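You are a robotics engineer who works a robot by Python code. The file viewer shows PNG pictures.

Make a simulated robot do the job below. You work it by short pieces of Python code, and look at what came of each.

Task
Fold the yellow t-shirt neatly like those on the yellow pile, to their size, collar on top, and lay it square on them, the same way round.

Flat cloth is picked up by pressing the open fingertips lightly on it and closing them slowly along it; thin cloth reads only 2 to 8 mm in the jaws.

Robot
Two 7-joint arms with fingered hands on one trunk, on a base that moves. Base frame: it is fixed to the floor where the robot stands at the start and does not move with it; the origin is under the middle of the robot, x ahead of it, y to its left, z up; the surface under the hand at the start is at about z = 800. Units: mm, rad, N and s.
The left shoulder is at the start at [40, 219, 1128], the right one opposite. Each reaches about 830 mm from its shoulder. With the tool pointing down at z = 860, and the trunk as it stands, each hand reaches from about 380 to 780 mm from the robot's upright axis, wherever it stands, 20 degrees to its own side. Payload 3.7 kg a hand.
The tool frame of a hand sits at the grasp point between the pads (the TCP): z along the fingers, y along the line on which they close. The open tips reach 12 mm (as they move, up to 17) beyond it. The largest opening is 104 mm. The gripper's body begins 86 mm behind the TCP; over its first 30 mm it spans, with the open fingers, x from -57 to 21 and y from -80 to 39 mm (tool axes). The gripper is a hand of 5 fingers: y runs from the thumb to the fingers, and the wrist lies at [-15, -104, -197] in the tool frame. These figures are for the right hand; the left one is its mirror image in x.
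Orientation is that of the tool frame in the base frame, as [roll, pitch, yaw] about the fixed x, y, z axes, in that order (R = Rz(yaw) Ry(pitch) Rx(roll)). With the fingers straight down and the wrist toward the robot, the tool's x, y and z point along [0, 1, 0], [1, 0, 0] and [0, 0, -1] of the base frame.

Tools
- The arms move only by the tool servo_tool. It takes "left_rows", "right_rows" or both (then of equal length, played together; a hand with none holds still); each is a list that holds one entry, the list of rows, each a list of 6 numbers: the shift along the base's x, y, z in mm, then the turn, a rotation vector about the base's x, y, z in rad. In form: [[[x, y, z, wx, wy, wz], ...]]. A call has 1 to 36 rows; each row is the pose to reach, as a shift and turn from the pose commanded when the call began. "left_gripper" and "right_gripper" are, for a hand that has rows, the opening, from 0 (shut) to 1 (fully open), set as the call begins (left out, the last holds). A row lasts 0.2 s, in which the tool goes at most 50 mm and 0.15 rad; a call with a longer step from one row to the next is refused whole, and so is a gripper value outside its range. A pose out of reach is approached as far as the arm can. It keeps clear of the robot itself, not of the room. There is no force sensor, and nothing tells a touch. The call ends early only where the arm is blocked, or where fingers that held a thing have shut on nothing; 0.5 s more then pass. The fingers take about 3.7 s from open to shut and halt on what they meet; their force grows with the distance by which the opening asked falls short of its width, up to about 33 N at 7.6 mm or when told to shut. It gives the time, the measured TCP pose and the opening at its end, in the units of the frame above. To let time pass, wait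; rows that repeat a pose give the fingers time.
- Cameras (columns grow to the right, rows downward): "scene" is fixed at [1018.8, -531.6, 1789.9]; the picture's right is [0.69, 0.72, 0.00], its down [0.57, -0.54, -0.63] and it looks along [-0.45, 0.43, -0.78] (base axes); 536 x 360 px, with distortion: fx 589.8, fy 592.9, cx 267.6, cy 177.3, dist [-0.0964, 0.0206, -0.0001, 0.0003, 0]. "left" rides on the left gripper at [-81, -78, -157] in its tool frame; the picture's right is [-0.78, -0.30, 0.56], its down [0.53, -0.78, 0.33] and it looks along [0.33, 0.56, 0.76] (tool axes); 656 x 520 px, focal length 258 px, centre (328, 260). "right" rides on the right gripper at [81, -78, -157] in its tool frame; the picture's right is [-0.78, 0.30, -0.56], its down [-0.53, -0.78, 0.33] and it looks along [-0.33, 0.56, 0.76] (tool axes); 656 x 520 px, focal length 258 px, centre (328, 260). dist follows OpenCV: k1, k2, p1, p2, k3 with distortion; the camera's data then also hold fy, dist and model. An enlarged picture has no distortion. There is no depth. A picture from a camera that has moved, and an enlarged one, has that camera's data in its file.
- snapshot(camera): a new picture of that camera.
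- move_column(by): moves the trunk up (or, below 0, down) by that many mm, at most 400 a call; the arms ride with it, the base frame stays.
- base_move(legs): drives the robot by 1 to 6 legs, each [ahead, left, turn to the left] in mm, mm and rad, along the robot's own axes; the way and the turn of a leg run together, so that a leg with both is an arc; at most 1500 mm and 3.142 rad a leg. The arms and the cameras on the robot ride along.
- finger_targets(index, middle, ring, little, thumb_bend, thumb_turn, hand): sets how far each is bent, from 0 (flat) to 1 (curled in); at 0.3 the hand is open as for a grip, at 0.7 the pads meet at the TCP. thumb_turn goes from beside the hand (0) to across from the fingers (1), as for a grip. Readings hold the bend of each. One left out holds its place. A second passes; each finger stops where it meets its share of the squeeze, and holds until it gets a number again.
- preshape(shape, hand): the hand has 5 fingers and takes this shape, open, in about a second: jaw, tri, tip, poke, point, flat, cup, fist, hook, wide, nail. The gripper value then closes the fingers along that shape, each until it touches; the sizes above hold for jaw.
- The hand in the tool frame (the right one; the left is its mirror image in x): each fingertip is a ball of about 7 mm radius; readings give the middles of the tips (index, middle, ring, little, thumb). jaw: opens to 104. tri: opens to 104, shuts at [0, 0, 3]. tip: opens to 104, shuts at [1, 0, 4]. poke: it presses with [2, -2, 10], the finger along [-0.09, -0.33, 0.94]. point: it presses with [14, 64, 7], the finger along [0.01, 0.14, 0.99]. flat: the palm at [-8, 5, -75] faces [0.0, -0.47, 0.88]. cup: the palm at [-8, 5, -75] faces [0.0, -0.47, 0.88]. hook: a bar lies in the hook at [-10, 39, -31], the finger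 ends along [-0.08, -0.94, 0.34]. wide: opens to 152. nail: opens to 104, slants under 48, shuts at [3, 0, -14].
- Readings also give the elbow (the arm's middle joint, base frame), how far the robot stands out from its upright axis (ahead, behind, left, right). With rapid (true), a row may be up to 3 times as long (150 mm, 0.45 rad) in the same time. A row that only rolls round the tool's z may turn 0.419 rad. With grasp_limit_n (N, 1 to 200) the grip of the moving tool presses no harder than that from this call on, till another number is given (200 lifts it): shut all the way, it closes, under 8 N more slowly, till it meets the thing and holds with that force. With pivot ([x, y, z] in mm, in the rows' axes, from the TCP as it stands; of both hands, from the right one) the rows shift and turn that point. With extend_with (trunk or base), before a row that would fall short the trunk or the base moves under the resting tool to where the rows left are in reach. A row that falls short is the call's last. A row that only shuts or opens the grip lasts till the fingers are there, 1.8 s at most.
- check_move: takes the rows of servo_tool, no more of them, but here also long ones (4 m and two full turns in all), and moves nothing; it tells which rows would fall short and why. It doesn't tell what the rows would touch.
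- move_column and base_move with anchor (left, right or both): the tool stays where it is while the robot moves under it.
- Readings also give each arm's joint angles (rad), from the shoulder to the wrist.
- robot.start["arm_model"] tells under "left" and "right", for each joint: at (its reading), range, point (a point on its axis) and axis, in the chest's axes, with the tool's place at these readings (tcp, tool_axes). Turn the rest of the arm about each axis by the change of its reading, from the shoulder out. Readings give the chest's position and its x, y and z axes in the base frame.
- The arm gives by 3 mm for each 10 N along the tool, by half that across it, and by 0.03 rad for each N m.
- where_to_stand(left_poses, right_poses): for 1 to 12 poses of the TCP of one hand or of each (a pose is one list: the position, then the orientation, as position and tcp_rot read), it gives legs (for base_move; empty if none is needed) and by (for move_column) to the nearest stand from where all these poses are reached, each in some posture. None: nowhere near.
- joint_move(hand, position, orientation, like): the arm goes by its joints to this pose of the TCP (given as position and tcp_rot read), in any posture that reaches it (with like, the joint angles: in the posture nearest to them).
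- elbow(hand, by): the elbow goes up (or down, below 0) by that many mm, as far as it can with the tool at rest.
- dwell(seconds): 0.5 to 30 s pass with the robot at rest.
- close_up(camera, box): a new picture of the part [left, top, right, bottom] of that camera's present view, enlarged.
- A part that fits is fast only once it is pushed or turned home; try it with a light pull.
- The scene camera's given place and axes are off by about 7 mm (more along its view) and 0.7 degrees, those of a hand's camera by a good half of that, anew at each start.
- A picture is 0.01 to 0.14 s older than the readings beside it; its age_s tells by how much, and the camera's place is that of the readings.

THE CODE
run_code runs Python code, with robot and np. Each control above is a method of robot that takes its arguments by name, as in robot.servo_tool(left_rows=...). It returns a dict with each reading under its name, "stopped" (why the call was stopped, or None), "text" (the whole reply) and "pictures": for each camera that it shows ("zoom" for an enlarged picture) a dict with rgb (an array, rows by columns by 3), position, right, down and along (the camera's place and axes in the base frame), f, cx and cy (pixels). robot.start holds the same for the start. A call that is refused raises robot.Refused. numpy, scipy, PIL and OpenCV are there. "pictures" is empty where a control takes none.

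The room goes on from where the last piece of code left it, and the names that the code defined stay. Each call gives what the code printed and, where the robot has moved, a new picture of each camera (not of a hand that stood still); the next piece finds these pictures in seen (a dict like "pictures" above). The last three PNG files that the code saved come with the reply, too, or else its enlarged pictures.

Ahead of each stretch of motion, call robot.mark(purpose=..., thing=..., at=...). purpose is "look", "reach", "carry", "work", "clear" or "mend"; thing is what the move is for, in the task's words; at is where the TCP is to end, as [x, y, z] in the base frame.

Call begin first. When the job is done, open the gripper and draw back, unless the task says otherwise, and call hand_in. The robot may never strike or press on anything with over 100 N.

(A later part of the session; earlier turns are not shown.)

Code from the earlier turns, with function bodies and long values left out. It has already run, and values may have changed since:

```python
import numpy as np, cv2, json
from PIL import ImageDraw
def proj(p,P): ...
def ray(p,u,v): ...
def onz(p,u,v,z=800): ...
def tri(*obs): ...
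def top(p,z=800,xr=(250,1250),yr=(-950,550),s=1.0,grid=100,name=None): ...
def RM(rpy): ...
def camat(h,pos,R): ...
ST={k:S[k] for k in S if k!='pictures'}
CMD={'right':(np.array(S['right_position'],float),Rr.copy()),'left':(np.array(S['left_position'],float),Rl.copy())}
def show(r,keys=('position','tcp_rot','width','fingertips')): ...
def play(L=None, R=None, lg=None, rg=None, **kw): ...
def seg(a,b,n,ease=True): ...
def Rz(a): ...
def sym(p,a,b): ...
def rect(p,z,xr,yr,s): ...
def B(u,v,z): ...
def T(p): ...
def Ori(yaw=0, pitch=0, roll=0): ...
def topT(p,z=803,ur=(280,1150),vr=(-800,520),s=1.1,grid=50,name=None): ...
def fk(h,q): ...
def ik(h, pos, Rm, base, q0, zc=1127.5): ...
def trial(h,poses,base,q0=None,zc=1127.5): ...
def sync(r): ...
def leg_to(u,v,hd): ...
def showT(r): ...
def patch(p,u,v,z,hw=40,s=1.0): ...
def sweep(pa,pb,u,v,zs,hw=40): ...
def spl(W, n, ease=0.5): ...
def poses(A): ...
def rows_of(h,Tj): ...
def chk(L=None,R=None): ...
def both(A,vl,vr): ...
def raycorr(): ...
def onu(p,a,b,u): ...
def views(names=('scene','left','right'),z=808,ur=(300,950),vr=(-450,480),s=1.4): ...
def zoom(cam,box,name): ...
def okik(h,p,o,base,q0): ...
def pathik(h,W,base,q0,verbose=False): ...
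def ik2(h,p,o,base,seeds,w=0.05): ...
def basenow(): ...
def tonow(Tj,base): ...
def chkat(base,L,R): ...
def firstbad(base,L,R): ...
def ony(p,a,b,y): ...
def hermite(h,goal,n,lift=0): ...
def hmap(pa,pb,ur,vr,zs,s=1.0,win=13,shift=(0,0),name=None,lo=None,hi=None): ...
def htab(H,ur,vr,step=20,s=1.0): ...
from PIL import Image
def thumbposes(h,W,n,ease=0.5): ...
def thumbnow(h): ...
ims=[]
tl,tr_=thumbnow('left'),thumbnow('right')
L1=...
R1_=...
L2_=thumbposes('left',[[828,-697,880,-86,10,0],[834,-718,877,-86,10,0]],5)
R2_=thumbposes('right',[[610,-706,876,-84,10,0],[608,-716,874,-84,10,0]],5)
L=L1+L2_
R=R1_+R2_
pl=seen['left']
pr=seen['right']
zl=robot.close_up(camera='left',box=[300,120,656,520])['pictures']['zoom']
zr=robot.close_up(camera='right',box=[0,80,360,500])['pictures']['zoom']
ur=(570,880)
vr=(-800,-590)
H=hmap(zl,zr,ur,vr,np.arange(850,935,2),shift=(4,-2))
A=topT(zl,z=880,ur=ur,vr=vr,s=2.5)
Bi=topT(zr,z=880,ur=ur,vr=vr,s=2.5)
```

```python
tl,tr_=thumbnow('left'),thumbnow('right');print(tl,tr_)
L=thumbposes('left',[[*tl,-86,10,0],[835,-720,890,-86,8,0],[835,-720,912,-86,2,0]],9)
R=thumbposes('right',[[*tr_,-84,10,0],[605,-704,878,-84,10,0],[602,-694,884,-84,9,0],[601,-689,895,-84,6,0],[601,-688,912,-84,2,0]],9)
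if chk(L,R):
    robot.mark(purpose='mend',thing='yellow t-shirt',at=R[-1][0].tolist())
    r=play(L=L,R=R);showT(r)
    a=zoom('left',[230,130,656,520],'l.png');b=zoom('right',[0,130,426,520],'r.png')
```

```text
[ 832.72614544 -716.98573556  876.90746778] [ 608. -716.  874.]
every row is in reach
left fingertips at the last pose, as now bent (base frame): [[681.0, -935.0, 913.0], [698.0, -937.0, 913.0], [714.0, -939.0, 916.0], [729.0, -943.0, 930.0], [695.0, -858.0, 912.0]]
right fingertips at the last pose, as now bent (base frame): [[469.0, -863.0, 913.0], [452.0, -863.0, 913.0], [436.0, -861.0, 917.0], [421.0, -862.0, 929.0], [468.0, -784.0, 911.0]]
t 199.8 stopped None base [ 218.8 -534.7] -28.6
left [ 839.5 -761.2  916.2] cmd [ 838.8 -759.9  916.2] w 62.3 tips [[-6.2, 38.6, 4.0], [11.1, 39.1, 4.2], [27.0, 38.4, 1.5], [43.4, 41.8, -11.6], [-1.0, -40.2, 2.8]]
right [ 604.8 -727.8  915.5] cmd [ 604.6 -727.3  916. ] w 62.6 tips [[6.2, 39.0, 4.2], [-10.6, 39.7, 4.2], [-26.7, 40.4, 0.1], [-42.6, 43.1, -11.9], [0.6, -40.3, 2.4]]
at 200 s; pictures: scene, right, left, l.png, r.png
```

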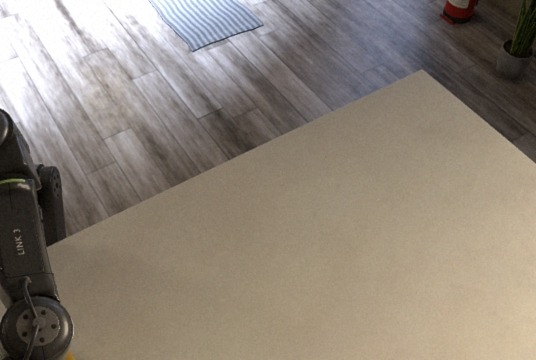

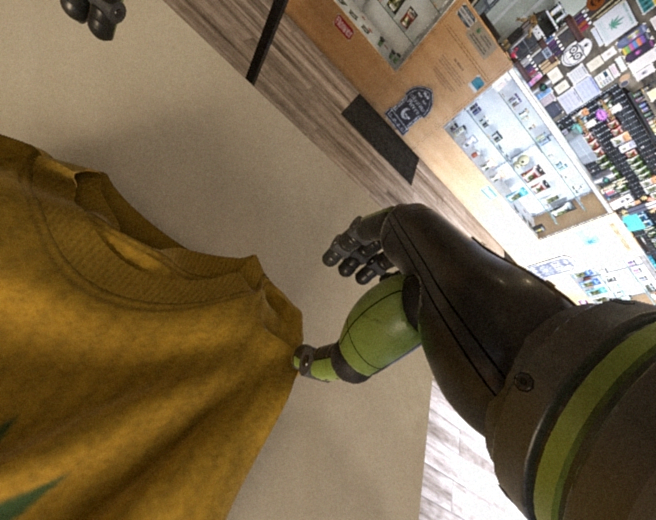

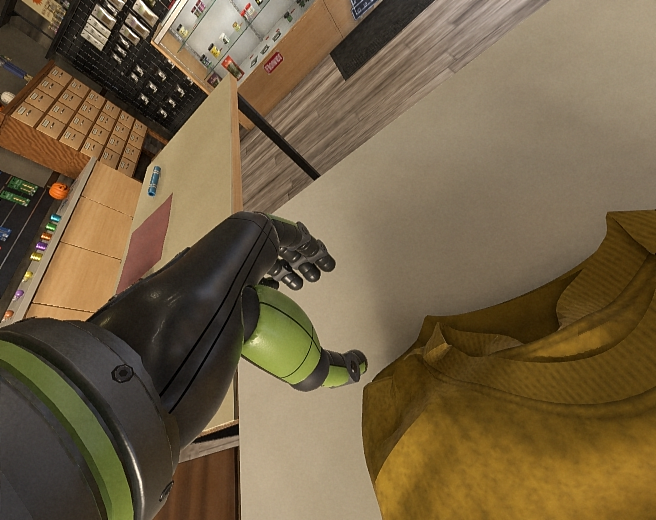

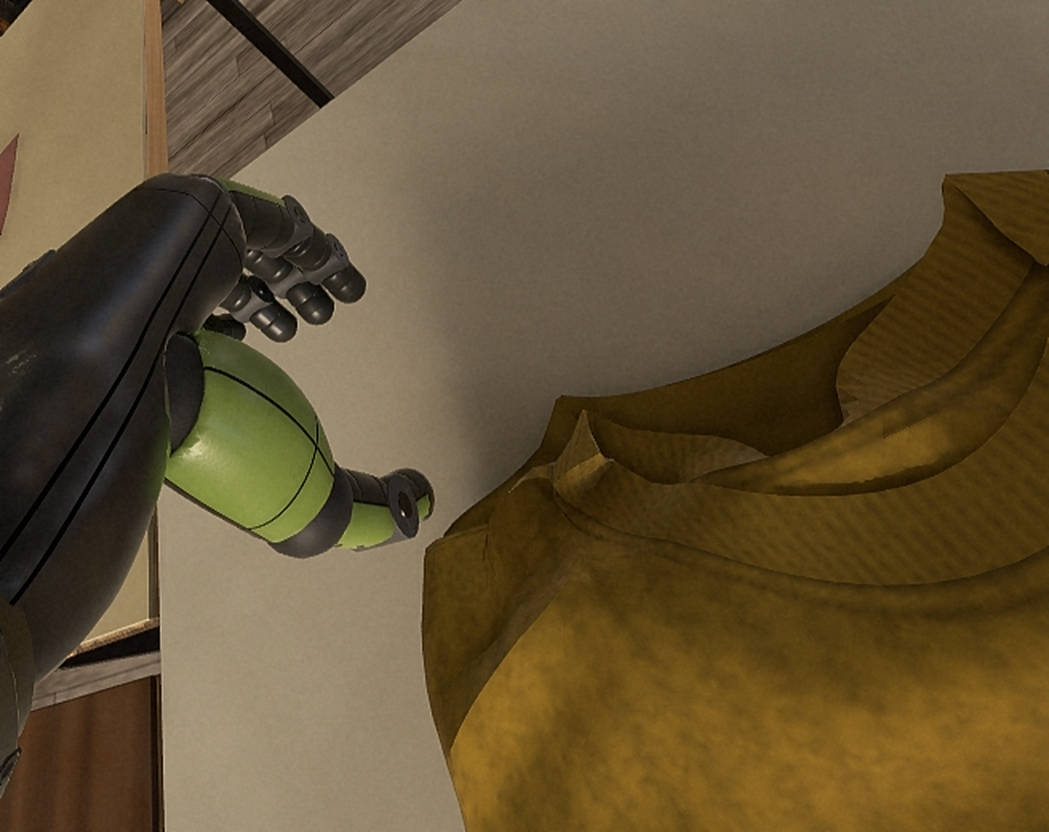

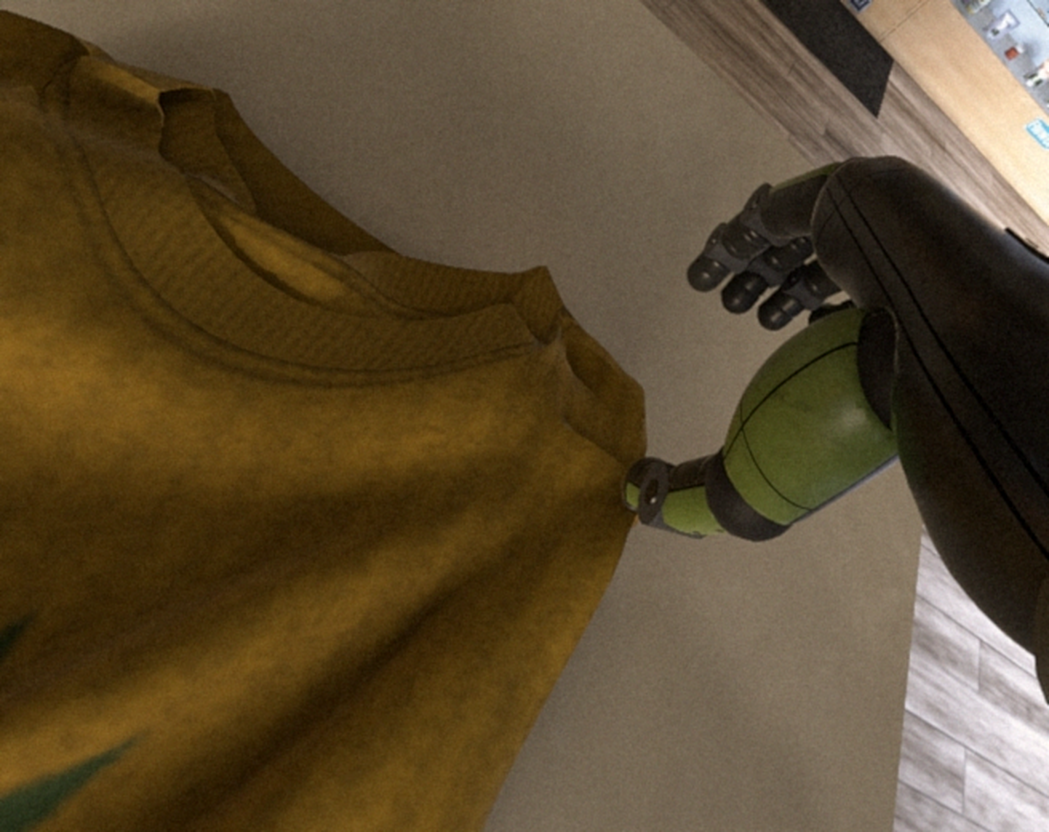

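```python
b=zoom('right',[240,290,360,410],'r.png')
gl=poses([[870,-620,1010,-80,-33,0]])[0];gr=poses([[565,-630,1010,-84,-33,0]])[0]
L=poses(spl([[*T(CMD['left'][0]),-86,2,0],[845,-745,960,-85,-10,0],[870,-620,1010,-80,-33,0]],10))
R=poses(spl([[*T(CMD['right'][0]),-84,2,0],[598,-718,960,-84,-10,0],[565,-630,1010,-84,-33,0]],10))
print(chk(L,R))
```

```text
every row is in reach
left fingertips at the last pose, as now bent (base frame): [[740.0, -795.0, 985.0], [757.0, -796.0, 985.0], [773.0, -797.0, 988.0], [789.0, -807.0, 997.0], [747.0, -730.0, 1029.0]]
right fingertips at the last pose, as now bent (base frame): [[448.0, -751.0, 985.0], [430.0, -751.0, 984.0], [414.0, -752.0, 988.0], [399.0, -759.0, 997.0], [446.0, -686.0, 1030.0]]
True
at 200 s; pictures: scene, r.png
```

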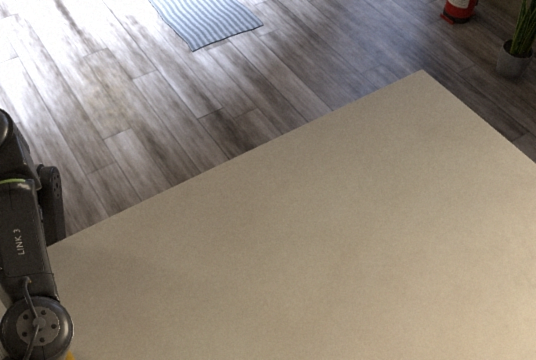

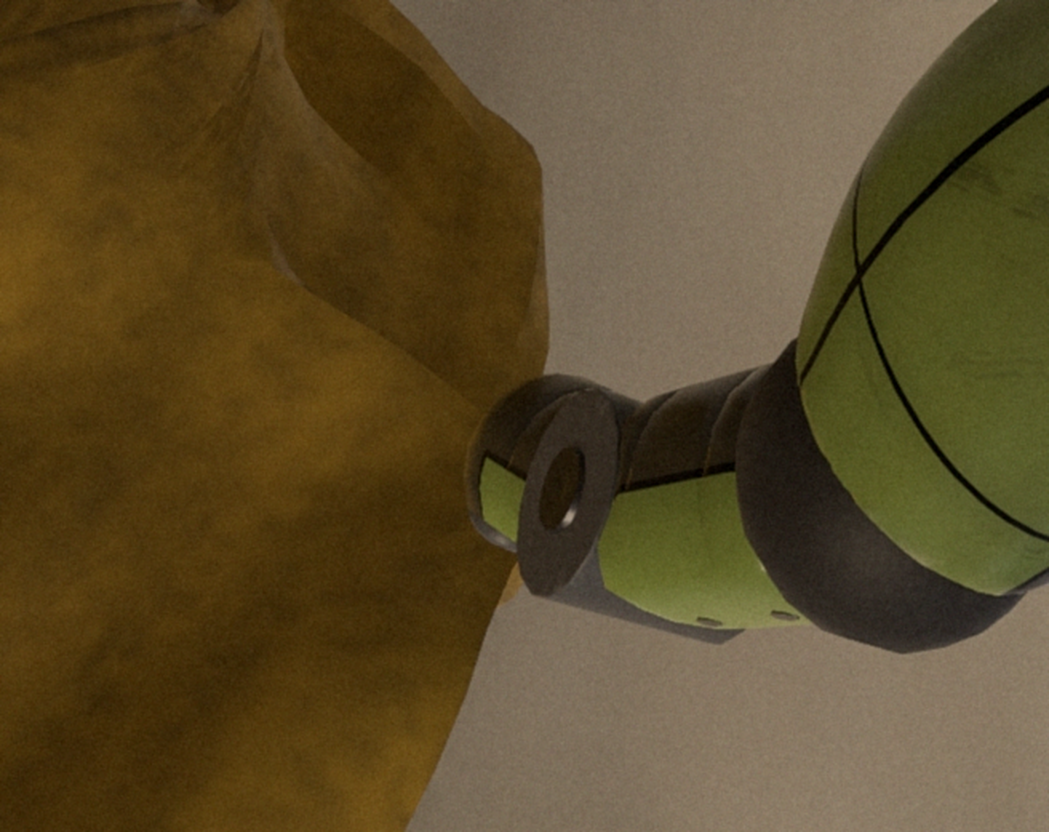

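```python
robot.mark(purpose='clear',thing='yellow t-shirt',at=L[-1][0].tolist())
r=play(L=L,R=R);showT(r)
pl=robot.snapshot(camera='left')['pictures']['left'];pr=robot.snapshot(camera='right')['pictures']['right']
ur=(540,910);vr=(-800,-340)
A=topT(pl,z=875,ur=ur,vr=vr,s=2,name='a.png');Bi=topT(pr,z=875,ur=ur,vr=vr,s=2,name='b.png')
print(T(pl['position']),T(pr['position']))
```

```text
t 203.0 stopped None base [ 218.8 -534.7] -28.6
left [ 870.4 -620.8 1010. ] cmd [ 870. -620. 1010.] w 62.3 tips [[-6.2, 38.6, 4.0], [11.1, 39.1, 4.2], [27.0, 38.4, 1.5], [43.4, 41.8, -11.6], [-1.0, -40.2, 2.8]]
right [ 564.7 -630.4 1010.2] cmd [ 565. -630. 1010.] w 62.6 tips [[6.2, 39.0, 4.2], [-10.6, 39.7, 4.2], [-26.7, 40.4, 0.1], [-42.6, 43.1, -11.9], [0.6, -40.3, 2.4]]
[ 793.45052094 -653.41890914 1185.6       ] [ 646.26671036 -641.79927476 1184.5       ]
at 203 s; pictures: scene, right, left, a.png, b.png
```

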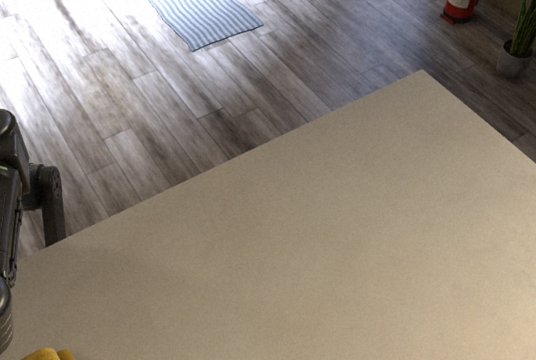

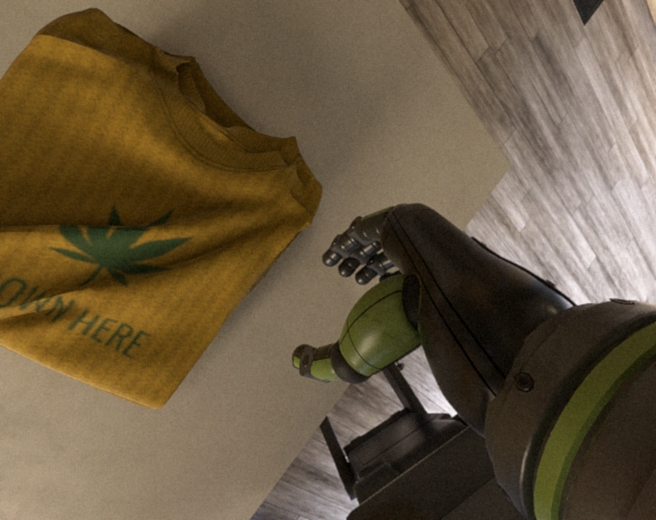

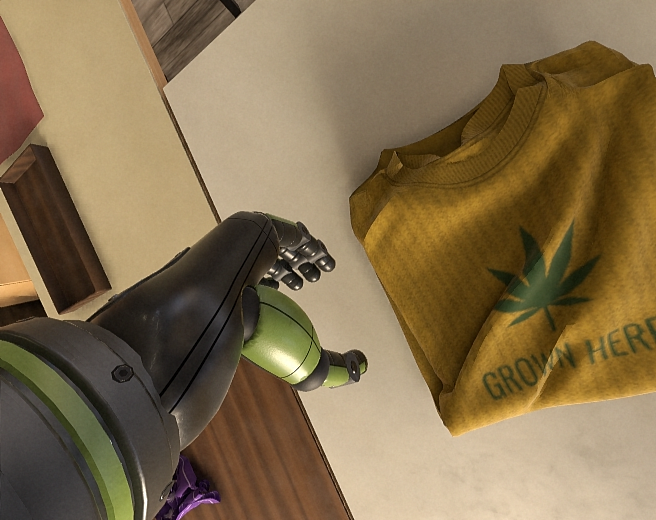

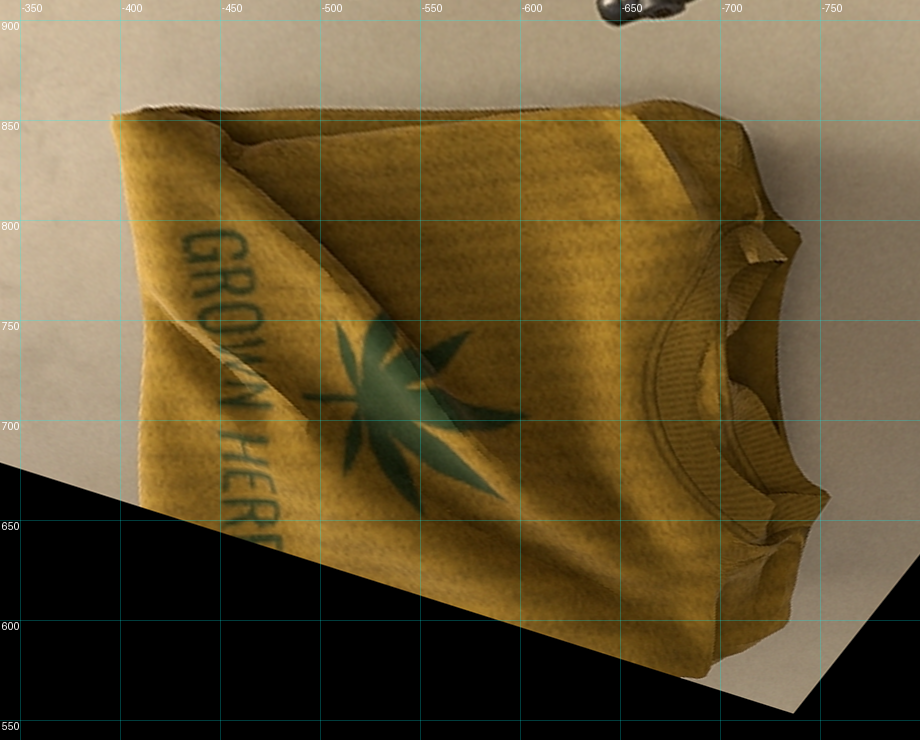

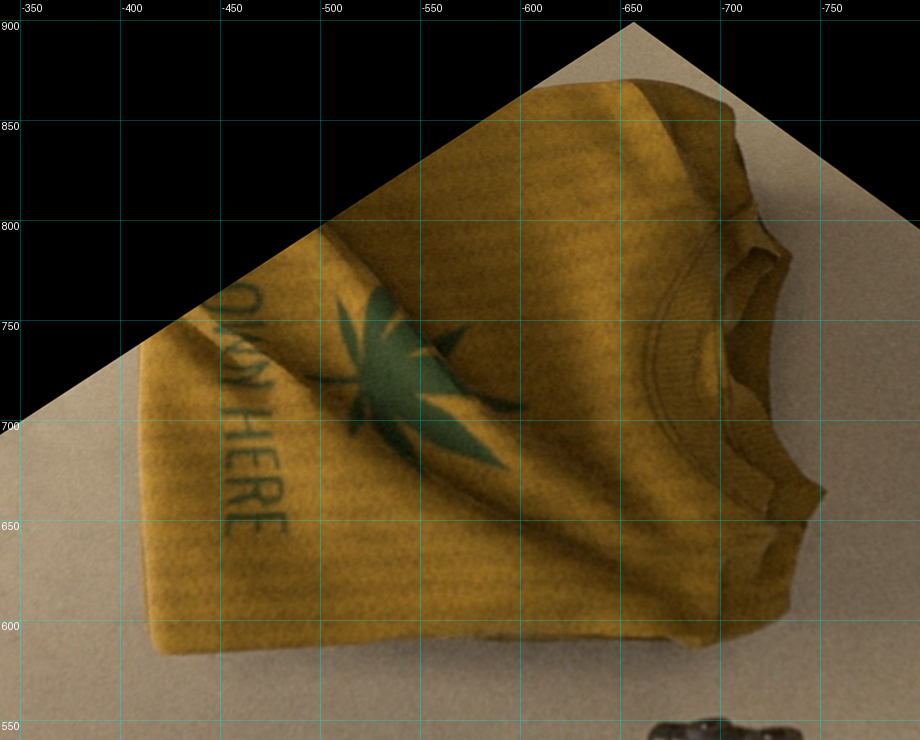

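```python
zl=robot.close_up(camera='left',box=[330,20,656,450])['pictures']['zoom'];zr=robot.close_up(camera='right',box=[0,0,340,420])['pictures']['zoom']
ur=(570,880);vr=(-770,-390)
H=hmap(zl,zr,ur,vr,np.arange(850,945,2),shift=(4,-2),name='h.png');htab(H,ur,vr,step=16)
a=zoom('left',[340,20,656,450],'l.png');s=zoom('scene',[0,300,120,360],'s.png')
```

```text
-398 -414 -430 -446 -462 -478 -494 -510 -526 -542 -558 -574 -590 -606 -622 -638 -654 -670 -686 -702 -718 -734 -750 -766
 872    .    .    .    .    .    .    .    .    .    .    .    .    .    .    .  864    .    .    .    .    .    .    .    .
 856    .    .    .    .    .    .    .    .    .    .    .    .    .    .    .    .  892  884  880    .    .    .    .    .
 840    .    .    .    .    .    .    .    .    .    .    .    .    .  864  866  890  890  886  880    .    .    .    .    .
 824    .    .    .    .    .    .    .    .    .    .    .  858  854  860  890  892  888  884  880    .    .    .    .    .
 808    .    .    .    .    .    .    .    .    .  850  850  850  850  852  888  890  890  888  878    .    .    .    .    .
 792    .    .    .    .    .    .    .    .    .  876  850  850  850  850  854  860  866  894  930  884    .    .    .    .
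 776    .    .    .    .    .    .    .    .  886  874  876  878  900  900  852  860  914    .    .    .  880  876  870  852
 760    .    .    .    .    .  860    .  892  888  882  874  874  874  940  902  886  912    .    .  930  882  890  868    .
 744    .    .    .    .  886  886  886  880  888  900  876  876  872  940  900  884  862  902  896  880  944  928  862    .
 728    .    .  874  880  884  888  886  882  882  898  880  878  874  874  900  886  862  916    .  864  864  926  864    .
 712  850    .  882  888  886  888  890  884  886  892  896  898  878  876  876  906  866  872  856  868  864    .    .    .
 696  850  860  884  886  890  892  894  898  888  886  894  898  880  878  878  884  888  882  880  936    .    .    .    .
 680  856  858  884  886  888  890  894  900  902  890  890  892  896  900  882  884  890  888  888  880  882    .  864    .
 664  854    .  858  858  888  888  890  898  904  902  898  890  894  898  900  886  888  894  896  892  882  874  866  866
 648    .    .    .  850  850    .  850  876  878  882  922  885  890  890  894  898  898  896  898  894  888  894  884    .
 632    .    .    .    .    .    .  868    .    .    .  906  914  920  886  892  894  898  896  898  894  886  898  878    .
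 616    .    .    .    .    .    .    .  856    .    .    .    .    .    .  902    .  898  898  898  886  882  882    .    .
 600    .    .    .    .    .    .    .    .    .    .    .    .    .  862  876  884  892    .  892  886  882    .    .    .
 584    .    .    .    .    .    .    .    .    .    .    .    .  854    .    .  850    .    .    .  884  880    .    .    .
at 203 s; pictures: h.png, l.png, s.png
```

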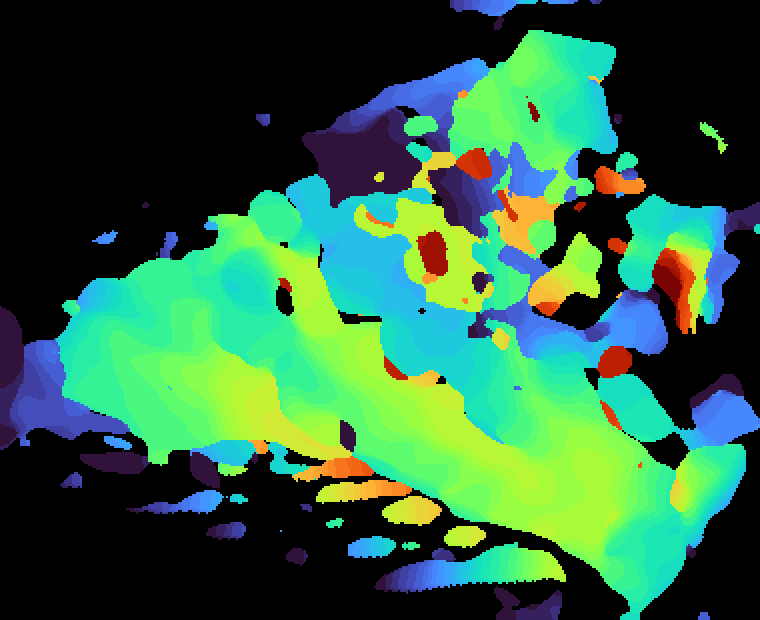

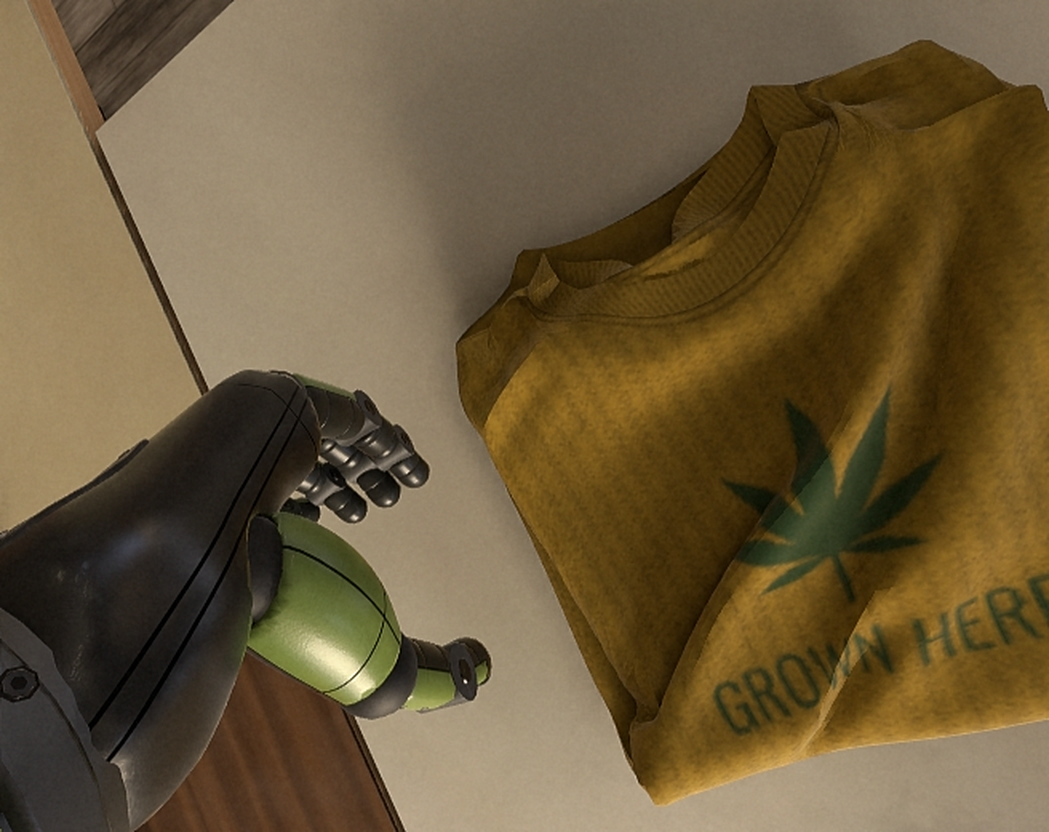

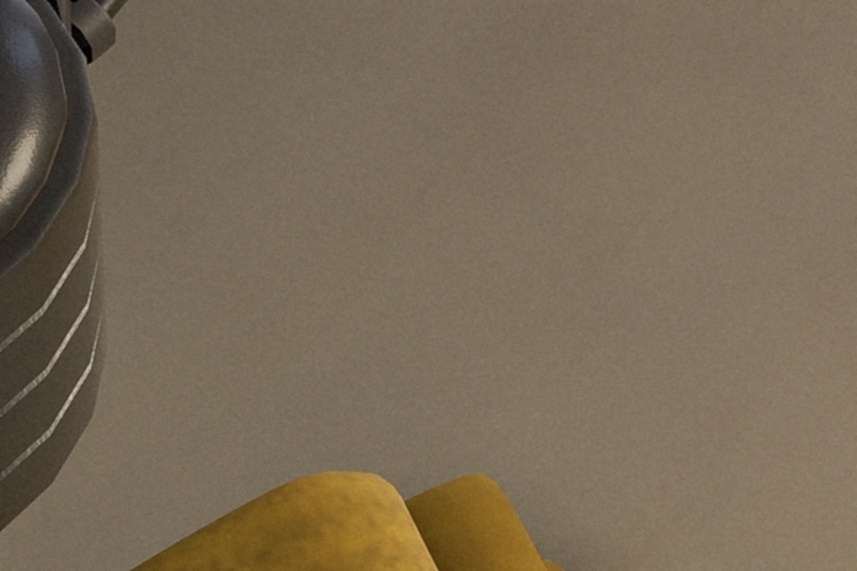

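```python
def tipposes(h,W,n,ease=0.5,k=1):
    tc=np.array(ST[h+'_fingertips'][k]);out=[]
    for a in spl(W,n,ease):
        M=Ori(*a[3:6]);out.append((B(*a[:3])-M@tc,M))
    return out
def tipnow(h,k=1):
    p,M=CMD[h];return T(p+M@np.array(ST[h+'_fingertips'][k]))
t0=tipnow('right');print(t0)
for yaw in (-84,-70):
  for pit in (-15,-25):
    Ra=tipposes('right',[[*t0,-84,-33,0],[605,-520,945,yaw,pit,0],[622,-474,905,yaw,pit,0],[622,-470,879,yaw,pit,0]],11)
    Rb=tipposes('right',[[622,-470,879,yaw,pit,0],[619,-424,879,yaw,pit,0]],7)
    print(yaw,pit,chk(None,Ra+Rb))
print(ST['left_elbow'],T(ST['left_elbow']),T(ST['right_elbow']))
```

```text
[ 557.69925907 -661.94587568  984.85541392]
right hand would fall short: row 5, 6, 7, 8, 9, 10, 11, 12, 13, 14, 15, 16, 17, 18 (row 5: the arm would meet the other arm; short by 16.0 mm and 0.035 rad; no clear posture reaches the last pose from here; it does with the base 0.0 mm ahead and 200.0 to the left; with extend_with the robot looks for a place from which the rows are in reach)
right fingertips at the last pose, as now bent (base frame): [[550.0, -528.0, 879.0], [533.0, -528.0, 879.0], [517.0, -528.0, 883.0], [502.0, -531.0, 894.0], [550.0, -452.0, 901.0]]
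-84 -15 False
right hand would fall short: row 6, 7, 8, 9, 10, 11, 12, 13, 14, 15, 16, 17, 18 (row 6: the arm would meet the other arm; short by 22.0 mm and 0.017 rad; no clear posture reaches the last pose from here; it does with the base 0.0 mm ahead and 200.0 to the left; with extend_with the robot looks for a place from which the rows are in reach)
right fingertips at the last pose, as now bent (base frame): [[550.0, -528.0, 879.0], [533.0, -528.0, 879.0], [517.0, -528.0, 882.0], [501.0, -534.0, 892.0], [549.0, -457.0, 914.0]]
-84 -25 False
right hand would fall short: row 5, 6, 7, 8, 9, 10, 11, 12, 13, 14, 15, 16, 17, 18 (row 5: the arm would meet the other arm; short by 11.0 mm and 0.017 rad; no clear posture reaches the last pose from here; it does with the base 0.0 mm ahead and 200.0 to the left; with extend_with the robot looks for a place from which the rows are in reach)
right fingertips at the last pose, as now bent (base frame): [[550.0, -524.0, 879.0], [533.0, -528.0, 879.0], [517.0, -532.0, 883.0], [503.0, -539.0, 894.0], [531.0, -450.0, 901.0]]
-70 -15 False
right hand would fall short: row 6, 7, 8, 9, 10, 11, 12, 13, 14, 15, 16, 17, 18 (row 6: the arm would meet the other arm; short by 17.0 mm and 0.017 rad; no clear posture reaches the last pose from here; it does with the base 0.0 mm ahead and 200.0 to the left; with extend_with the robot looks for a place from which the rows are in reach)
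right fingertips at the last pose, as now bent (base frame): [[550.0, -524.0, 879.0], [533.0, -528.0, 879.0], [518.0, -532.0, 882.0], [504.0, -542.0, 892.0], [532.0, -455.0, 914.0]]
-70 -25 False
[568.0, -569.2, 1169.1] [ 659.81973952 -459.62000755 1169.1       ] [ 408.15658111 -908.07324336 1218.        ]
at 203 s; pictures: scene
```

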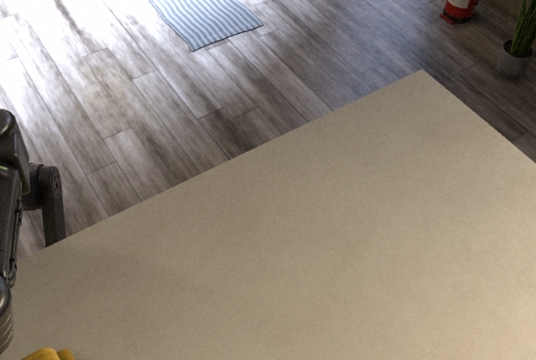

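```python
import io,contextlib
def q_chk(L,R):
    s=io.StringIO()
    with contextlib.redirect_stdout(s): ok=chk(L,R)
    return ok,s.getvalue()[:200].replace('\n',' ')
def campos(h,pose):
    p,M=pose;return T(p+M@np.array([-81 if h=='left' else 81,-78,-157]))
t0=tipnow('right');l0=tipnow('left');print(l0)
for yl,yr in ((-80,-84),(-60,-84),(-45,-84),(-60,-100),(-30,-90)):
  for pit in (-20,):
    Ra=tipposes('right',[[*t0,-84,-33,0],[600,-520,945,yr,pit,0],[618,-474,905,yr,pit,0],[618,-470,879,yr,pit,0]],11)
    Rb=tipposes('right',[[618,-470,879,yr,pit,0],[615,-424,879,yr,pit,0]],7)
    La=tipposes('left',[[*l0,-80,-33,0],[840,-490,945,yl,pit,0],[826,-448,905,yl,pit,0],[826,-445,882,yl,pit,0]],11)
    Lb=tipposes('left',[[826,-445,882,yl,pit,0],[830,-420,882,yl,pit,0]],7)
    print(yl,yr,pit,q_chk(La+Lb,Ra+Rb),min(np.linalg.norm(campos('left',a)-campos('right',b)) for a,b in zip(La+Lb,Ra+Rb)))
```

```text
[ 886.22842302 -648.11360805  985.18219735]
-80 -84 -20 (False, "right hand would fall short: row 6, 7, 8, 9, 10, 11, 12, 13, 14, 15, 16, 17, 18 (row 6: the arm would meet the robot's body; short by 12.0 mm and 0.017 rad; no clear posture reaches the last pose from") 22.018581243218257
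-60 -84 -20 (False, "right hand would fall short: row 6, 7, 8, 9, 10, 11, 12, 13, 14, 15, 16, 17, 18 (row 6: the arm would meet the robot's body; short by 12.0 mm and 0.017 rad; no clear posture reaches the last pose from") 40.949988654620086
-45 -84 -20 (False, "right hand would fall short: row 6, 7, 8, 9, 10, 11, 12, 13, 14, 15, 16, 17, 18 (row 6: the arm would meet the robot's body; short by 12.0 mm and 0.017 rad; no clear posture reaches the last pose from") 68.32500420181128
-60 -100 -20 (False, 'right hand would fall short: row 6, 7, 8, 9, 10, 11, 12, 13, 14, 15, 16, 17, 18 (row 6: joint 2 at its end (1 is at the shoulder); short by 18.0 mm and 0.035 rad; no clear posture reaches the last pos') 12.507176994077387
-30 -90 -20 (False, "right hand would fall short: row 6, 7, 8, 9, 10, 11, 12, 13, 14, 15, 16, 17, 18 (row 6: the arm would meet the robot's body; short by 15.0 mm and 0.017 rad; no clear posture reaches the last pose from") 85.50826550438182
at 203 s; pictures: scene
```

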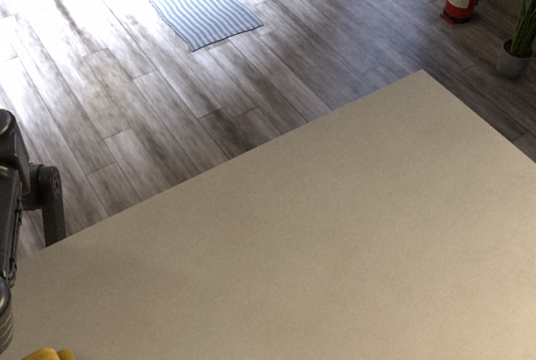

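```python
for yl in (-15,-30,-45,-60,-75):
  for pit in (-15,-28):
    La=tipposes('left',[[*l0,-80,-33,0],[740,-500,960,(yl-80)/2-10*(yl>-50)*-1,(pit-33)/2,0],[640,-472,915,yl,pit,0],[628,-470,882,yl,pit,0]],14)
    Lb=tipposes('left',[[628,-470,882,yl,pit,0],[625,-424,882,yl,pit,0]],7)
    print(yl,pit,q_chk(La+Lb,None),min(np.linalg.norm(campos('left',a)-campos('right',CMD['right'])) for a in La+Lb))
```

```text
-15 -15 (False, 'left hand would fall short: row 12, 13, 14, 15, 16, 17, 18, 19, 20, 21 (row 12: joint 4 at its end (1 is at the shoulder); short by 15.0 mm and 0.035 rad; the last pose is in reach with the trunk move') 93.17430725128891
-15 -28 (True, 'every row is in reach left fingertips at the last pose, as now bent (base frame): [[533.0, -544.0, 882.0], [540.0, -529.0, 882.0], [548.0, -515.0, 885.0], [563.0, -504.0, 895.0], [473.0, -509.0, 920.0') 86.77645493741554
-30 -15 (False, 'left hand would fall short: row 12, 13, 14, 15, 16, 17, 18, 19, 20, 21 (row 12: joint 4 at its end (1 is at the shoulder); short by 13.0 mm and 0.017 rad; the last pose is in reach with the trunk move') 96.64583841307729
-30 -28 (True, 'every row is in reach left fingertips at the last pose, as now bent (base frame): [[529.0, -542.0, 882.0], [540.0, -529.0, 882.0], [551.0, -517.0, 885.0], [568.0, -511.0, 895.0], [480.0, -492.0, 920.0') 91.75455735910379
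-45 -15 (False, 'left hand would fall short: row 13, 14, 15, 16, 17, 18, 19, 20, 21 (row 13: joint 4 at its end (1 is at the shoulder); short by 21.0 mm and 0.0 rad; the last pose is in reach with the trunk moved by 1') 100.65391622233918
-45 -28 (True, 'every row is in reach left fingertips at the last pose, as now bent (base frame): [[526.0, -538.0, 882.0], [540.0, -529.0, 882.0], [554.0, -521.0, 885.0], [572.0, -519.0, 895.0], [491.0, -478.0, 920.0') 95.86059723136025
-60 -15 (False, 'left hand would fall short: row 17, 18, 19, 20, 21 (row 17: joint 4 at its end (1 is at the shoulder); short by 8.0 mm and 0.0 rad; the last pose is in reach with the trunk moved by 50.0 mm; with exte') 113.07467427690663
-60 -28 (True, 'every row is in reach left fingertips at the last pose, as now bent (base frame): [[524.0, -534.0, 882.0], [540.0, -529.0, 882.0], [556.0, -525.0, 885.0], [574.0, -527.0, 895.0], [506.0, -467.0, 920.0') 109.41449000687264
-75 -15 (True, 'every row is in reach left fingertips at the last pose, as now bent (base frame): [[523.0, -530.0, 882.0], [540.0, -529.0, 882.0], [556.0, -528.0, 885.0], [572.0, -533.0, 897.0], [523.0, -454.0, 904.0') 114.59643721718038
-75 -28 (True, 'every row is in reach left fingertips at the last pose, as now bent (base frame): [[523.0, -530.0, 882.0], [540.0, -529.0, 882.0], [556.0, -529.0, 885.0], [573.0, -536.0, 895.0], [523.0, -461.0, 920.0') 112.25035102380552
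at 203 s; pictures: scene
```

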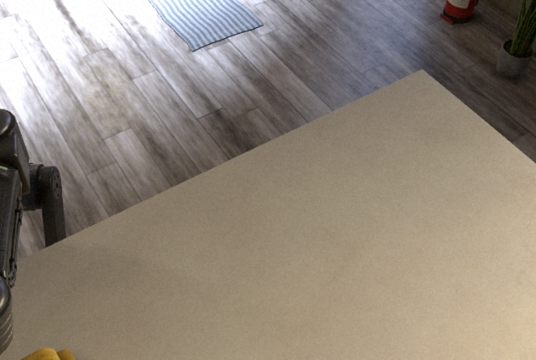

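```python
yl,pit=-78,-22
La=tipposes('left',[[*l0,-80,-33,0],[760,-530,965,-79,-27,0],[645,-476,922,yl,pit,0],[630,-472,882,yl,pit,0]],12)
Lb=tipposes('left',[[630,-472,882,yl,pit,0],[627,-427,882,yl,pit,0]],7)
print(q_chk(La+Lb,None)); print([T(p+M@np.array(ST['left_fingertips'][1])).round() for p,M in La])
if q_chk(La+Lb,None)[0]:
    robot.mark(purpose='mend',thing='yellow t-shirt',at=Lb[-1][0].tolist())
    r=play(L=La+Lb);showT(r)
    pr=robot.snapshot(camera='right')['pictures']['right'];topT(pr,z=875,ur=(540,910),vr=(-800,-340),s=2,name='b.png')
```

```text
(True, 'every row is in reach left fingertips at the last pose, as now bent (base frame): [[524.0, -532.0, 882.0], [541.0, -532.0, 882.0], [557.0, -533.0, 885.0], [574.0, -540.0, 896.0], [528.0, -459.0, 913.0')
[array([ 875., -635.,  983.]), array([ 860., -617.,  980.]), array([ 840., -597.,  976.]), array([ 817., -574.,  973.]), array([ 790., -551.,  969.]), array([ 759., -529.,  965.]), array([ 723., -509.,  961.]), array([ 690., -493.,  953.]), array([ 663., -482.,  940.]), array([ 645., -476.,  921.]), array([ 635., -473.,  900.]), array([ 630., -472.,  882.])]
t 207.6 stopped None base [ 218.8 -534.7] -28.6
left [ 608.9 -396.2  900.2] cmd [ 608.9 -395.4  900.5] w 63.9 tips [[-6.2, 38.6, 4.0], [11.1, 39.1, 4.2], [27.0, 38.4, 1.5], [43.4, 41.8, -11.6], [-1.0, -40.2, 2.8]]
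right [ 564.6 -630.3 1010.2] cmd [ 565. -630. 1010.] w 62.6 tips [[6.2, 39.0, 4.2], [-10.6, 39.7, 4.2], [-26.7, 40.4, 0.1], [-42.6, 43.1, -11.9], [0.6, -40.3, 2.4]]
at 208 s; pictures: scene, left, b.png
```

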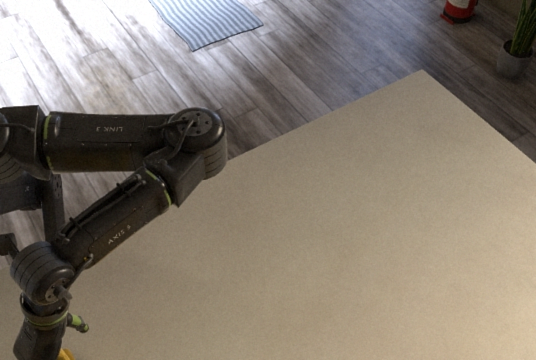

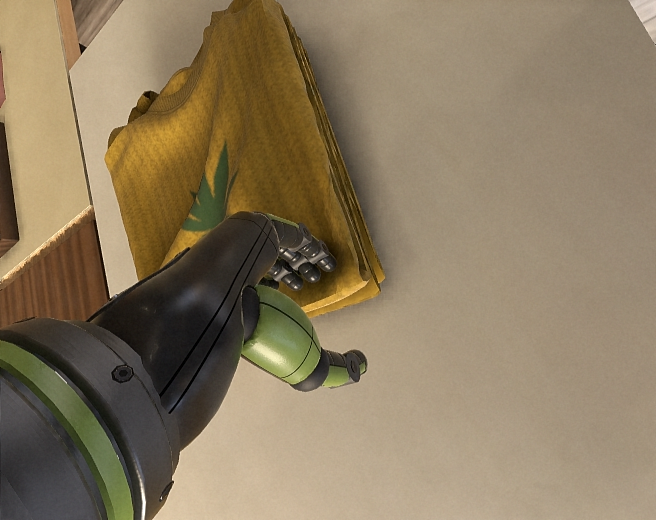

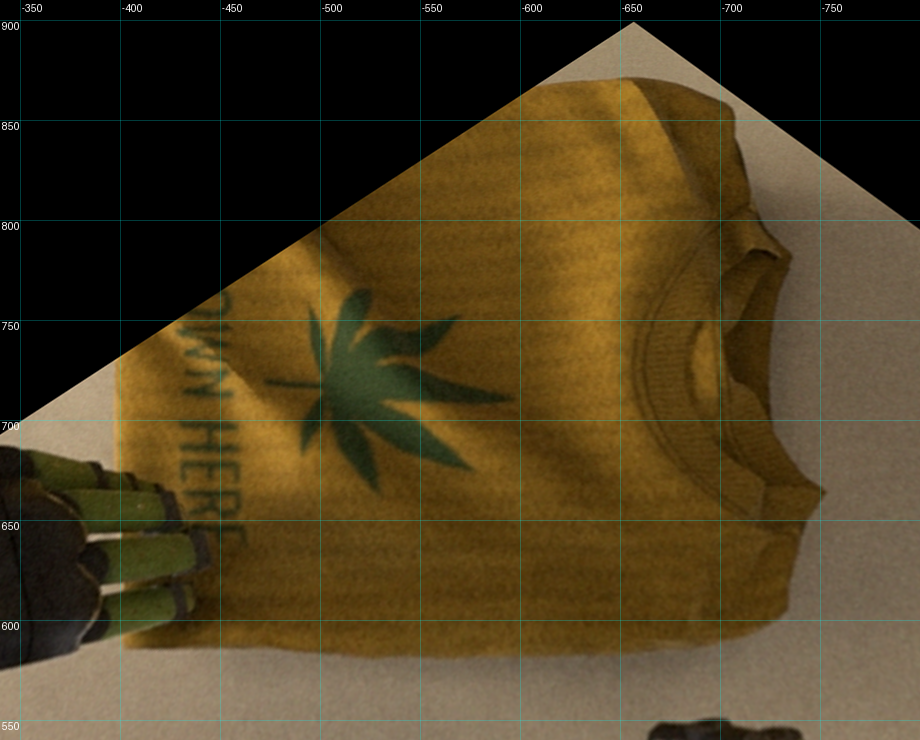

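```python
a=zoom('left',[250,180,420,340],'l.png');b=zoom('left',[80,0,360,280],'l2.png');s=zoom('scene',[0,300,120,360],'s.png')
```

```text
at 208 s; pictures: l.png, l2.png, s.png
```

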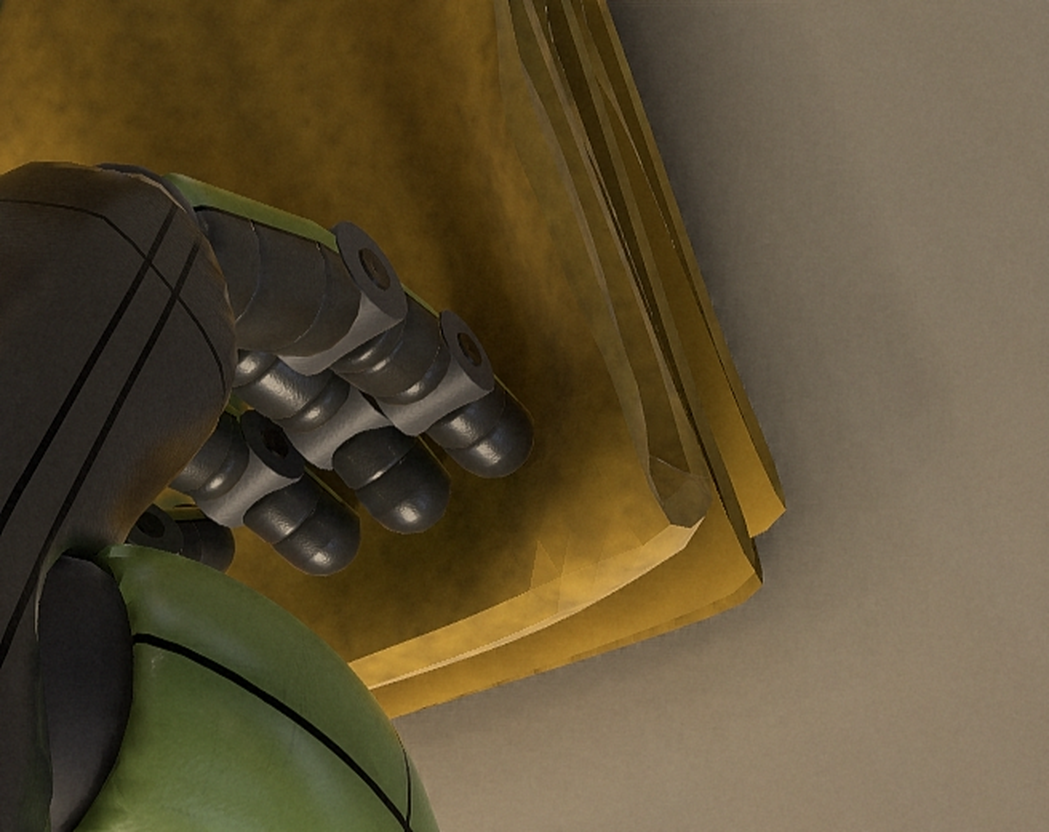

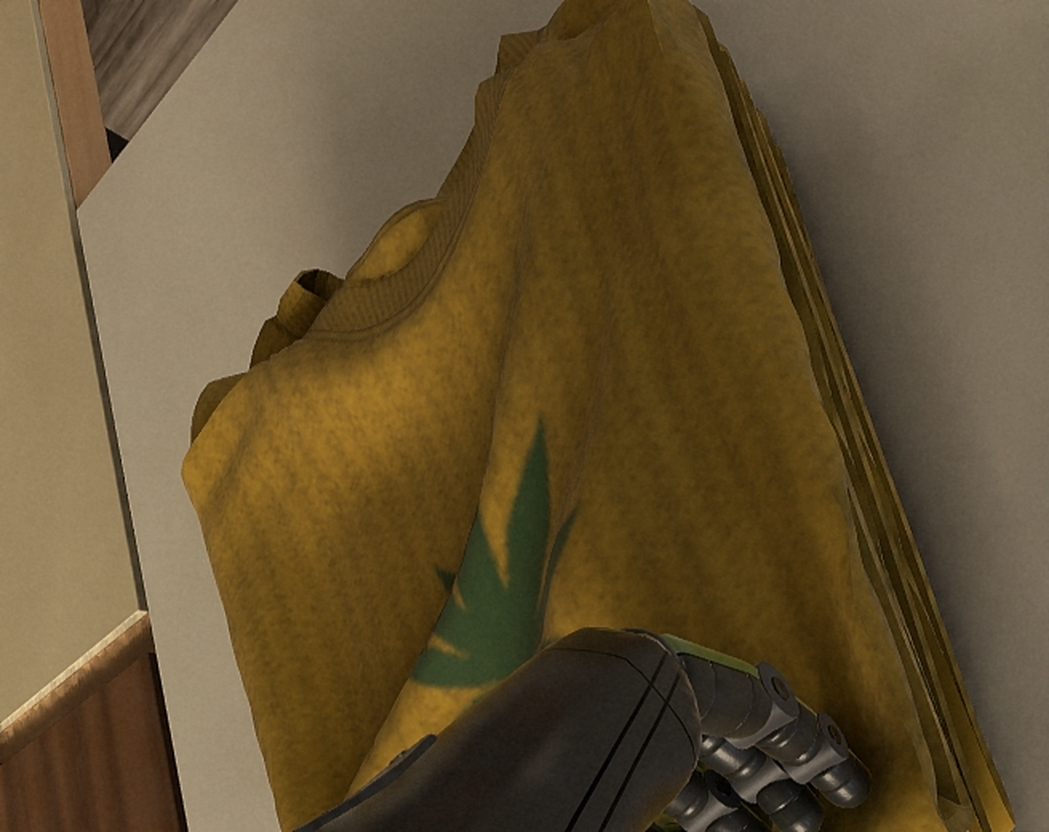

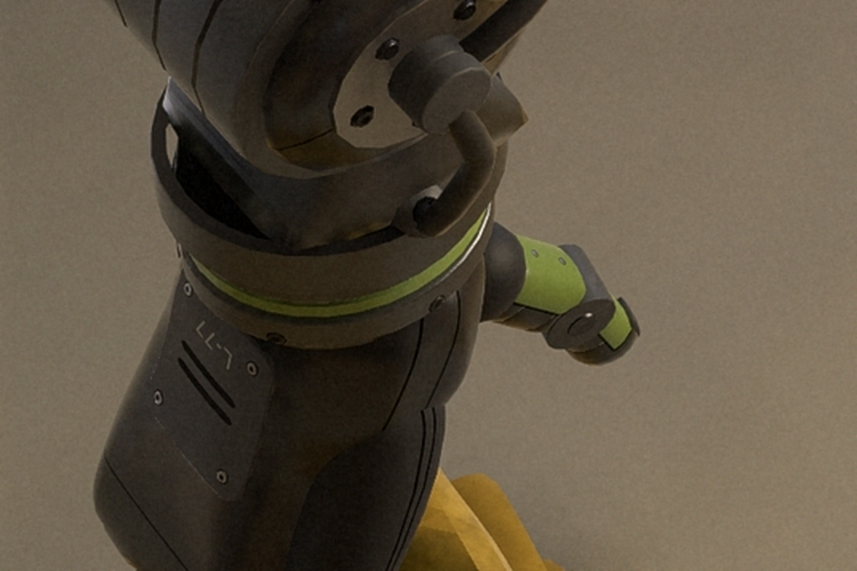

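```python
l0=tipnow('left')
La=tipposes('left',[[*l0,-78,-22,0],[640,-428,915,-78,-23,0],[720,-455,955,-78,-26,0],[825,-500,965,-78,-30,0]],10)
print(q_chk(La,None))
if q_chk(La,None)[0]:
    robot.mark(purpose='mend',thing='yellow t-shirt',at=La[-1][0].tolist())
    r=play(L=La);showT(r)
    pl=robot.snapshot(camera='left')['pictures']['left'];pr=robot.snapshot(camera='right')['pictures']['right']
    topT(pl,z=878,ur=(540,910),vr=(-800,-340),s=2,name='a.png');topT(pr,z=878,ur=(540,910),vr=(-800,-340),s=2,name='b.png');print(T(pl['position']))
```

```text
(True, 'every row is in reach left fingertips at the last pose, as now bent (base frame): [[706.0, -639.0, 965.0], [723.0, -639.0, 965.0], [739.0, -640.0, 968.0], [756.0, -648.0, 977.0], [710.0, -571.0, 1005.')
t 210.2 stopped None base [ 218.8 -534.7] -28.6
left [ 807.6 -471.5  987.9] cmd [ 807.5 -471.2  988.2] w 63.9 tips [[-7.1, 39.2, 3.9], [11.1, 39.1, 4.2], [27.0, 38.4, 1.5], [43.4, 41.8, -11.6], [-1.0, -40.2, 2.8]]
right [ 564.6 -630.1 1010.3] cmd [ 565. -630. 1010.] w 62.6 tips [[6.2, 39.0, 4.2], [-10.6, 39.7, 4.2], [-26.7, 40.4, 0.1], [-42.6, 43.1, -11.9], [0.6, -40.3, 2.4]]
[ 730.08573656 -498.89773227 1164.4       ]
at 210 s; pictures: scene, left, a.png, b.png
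```

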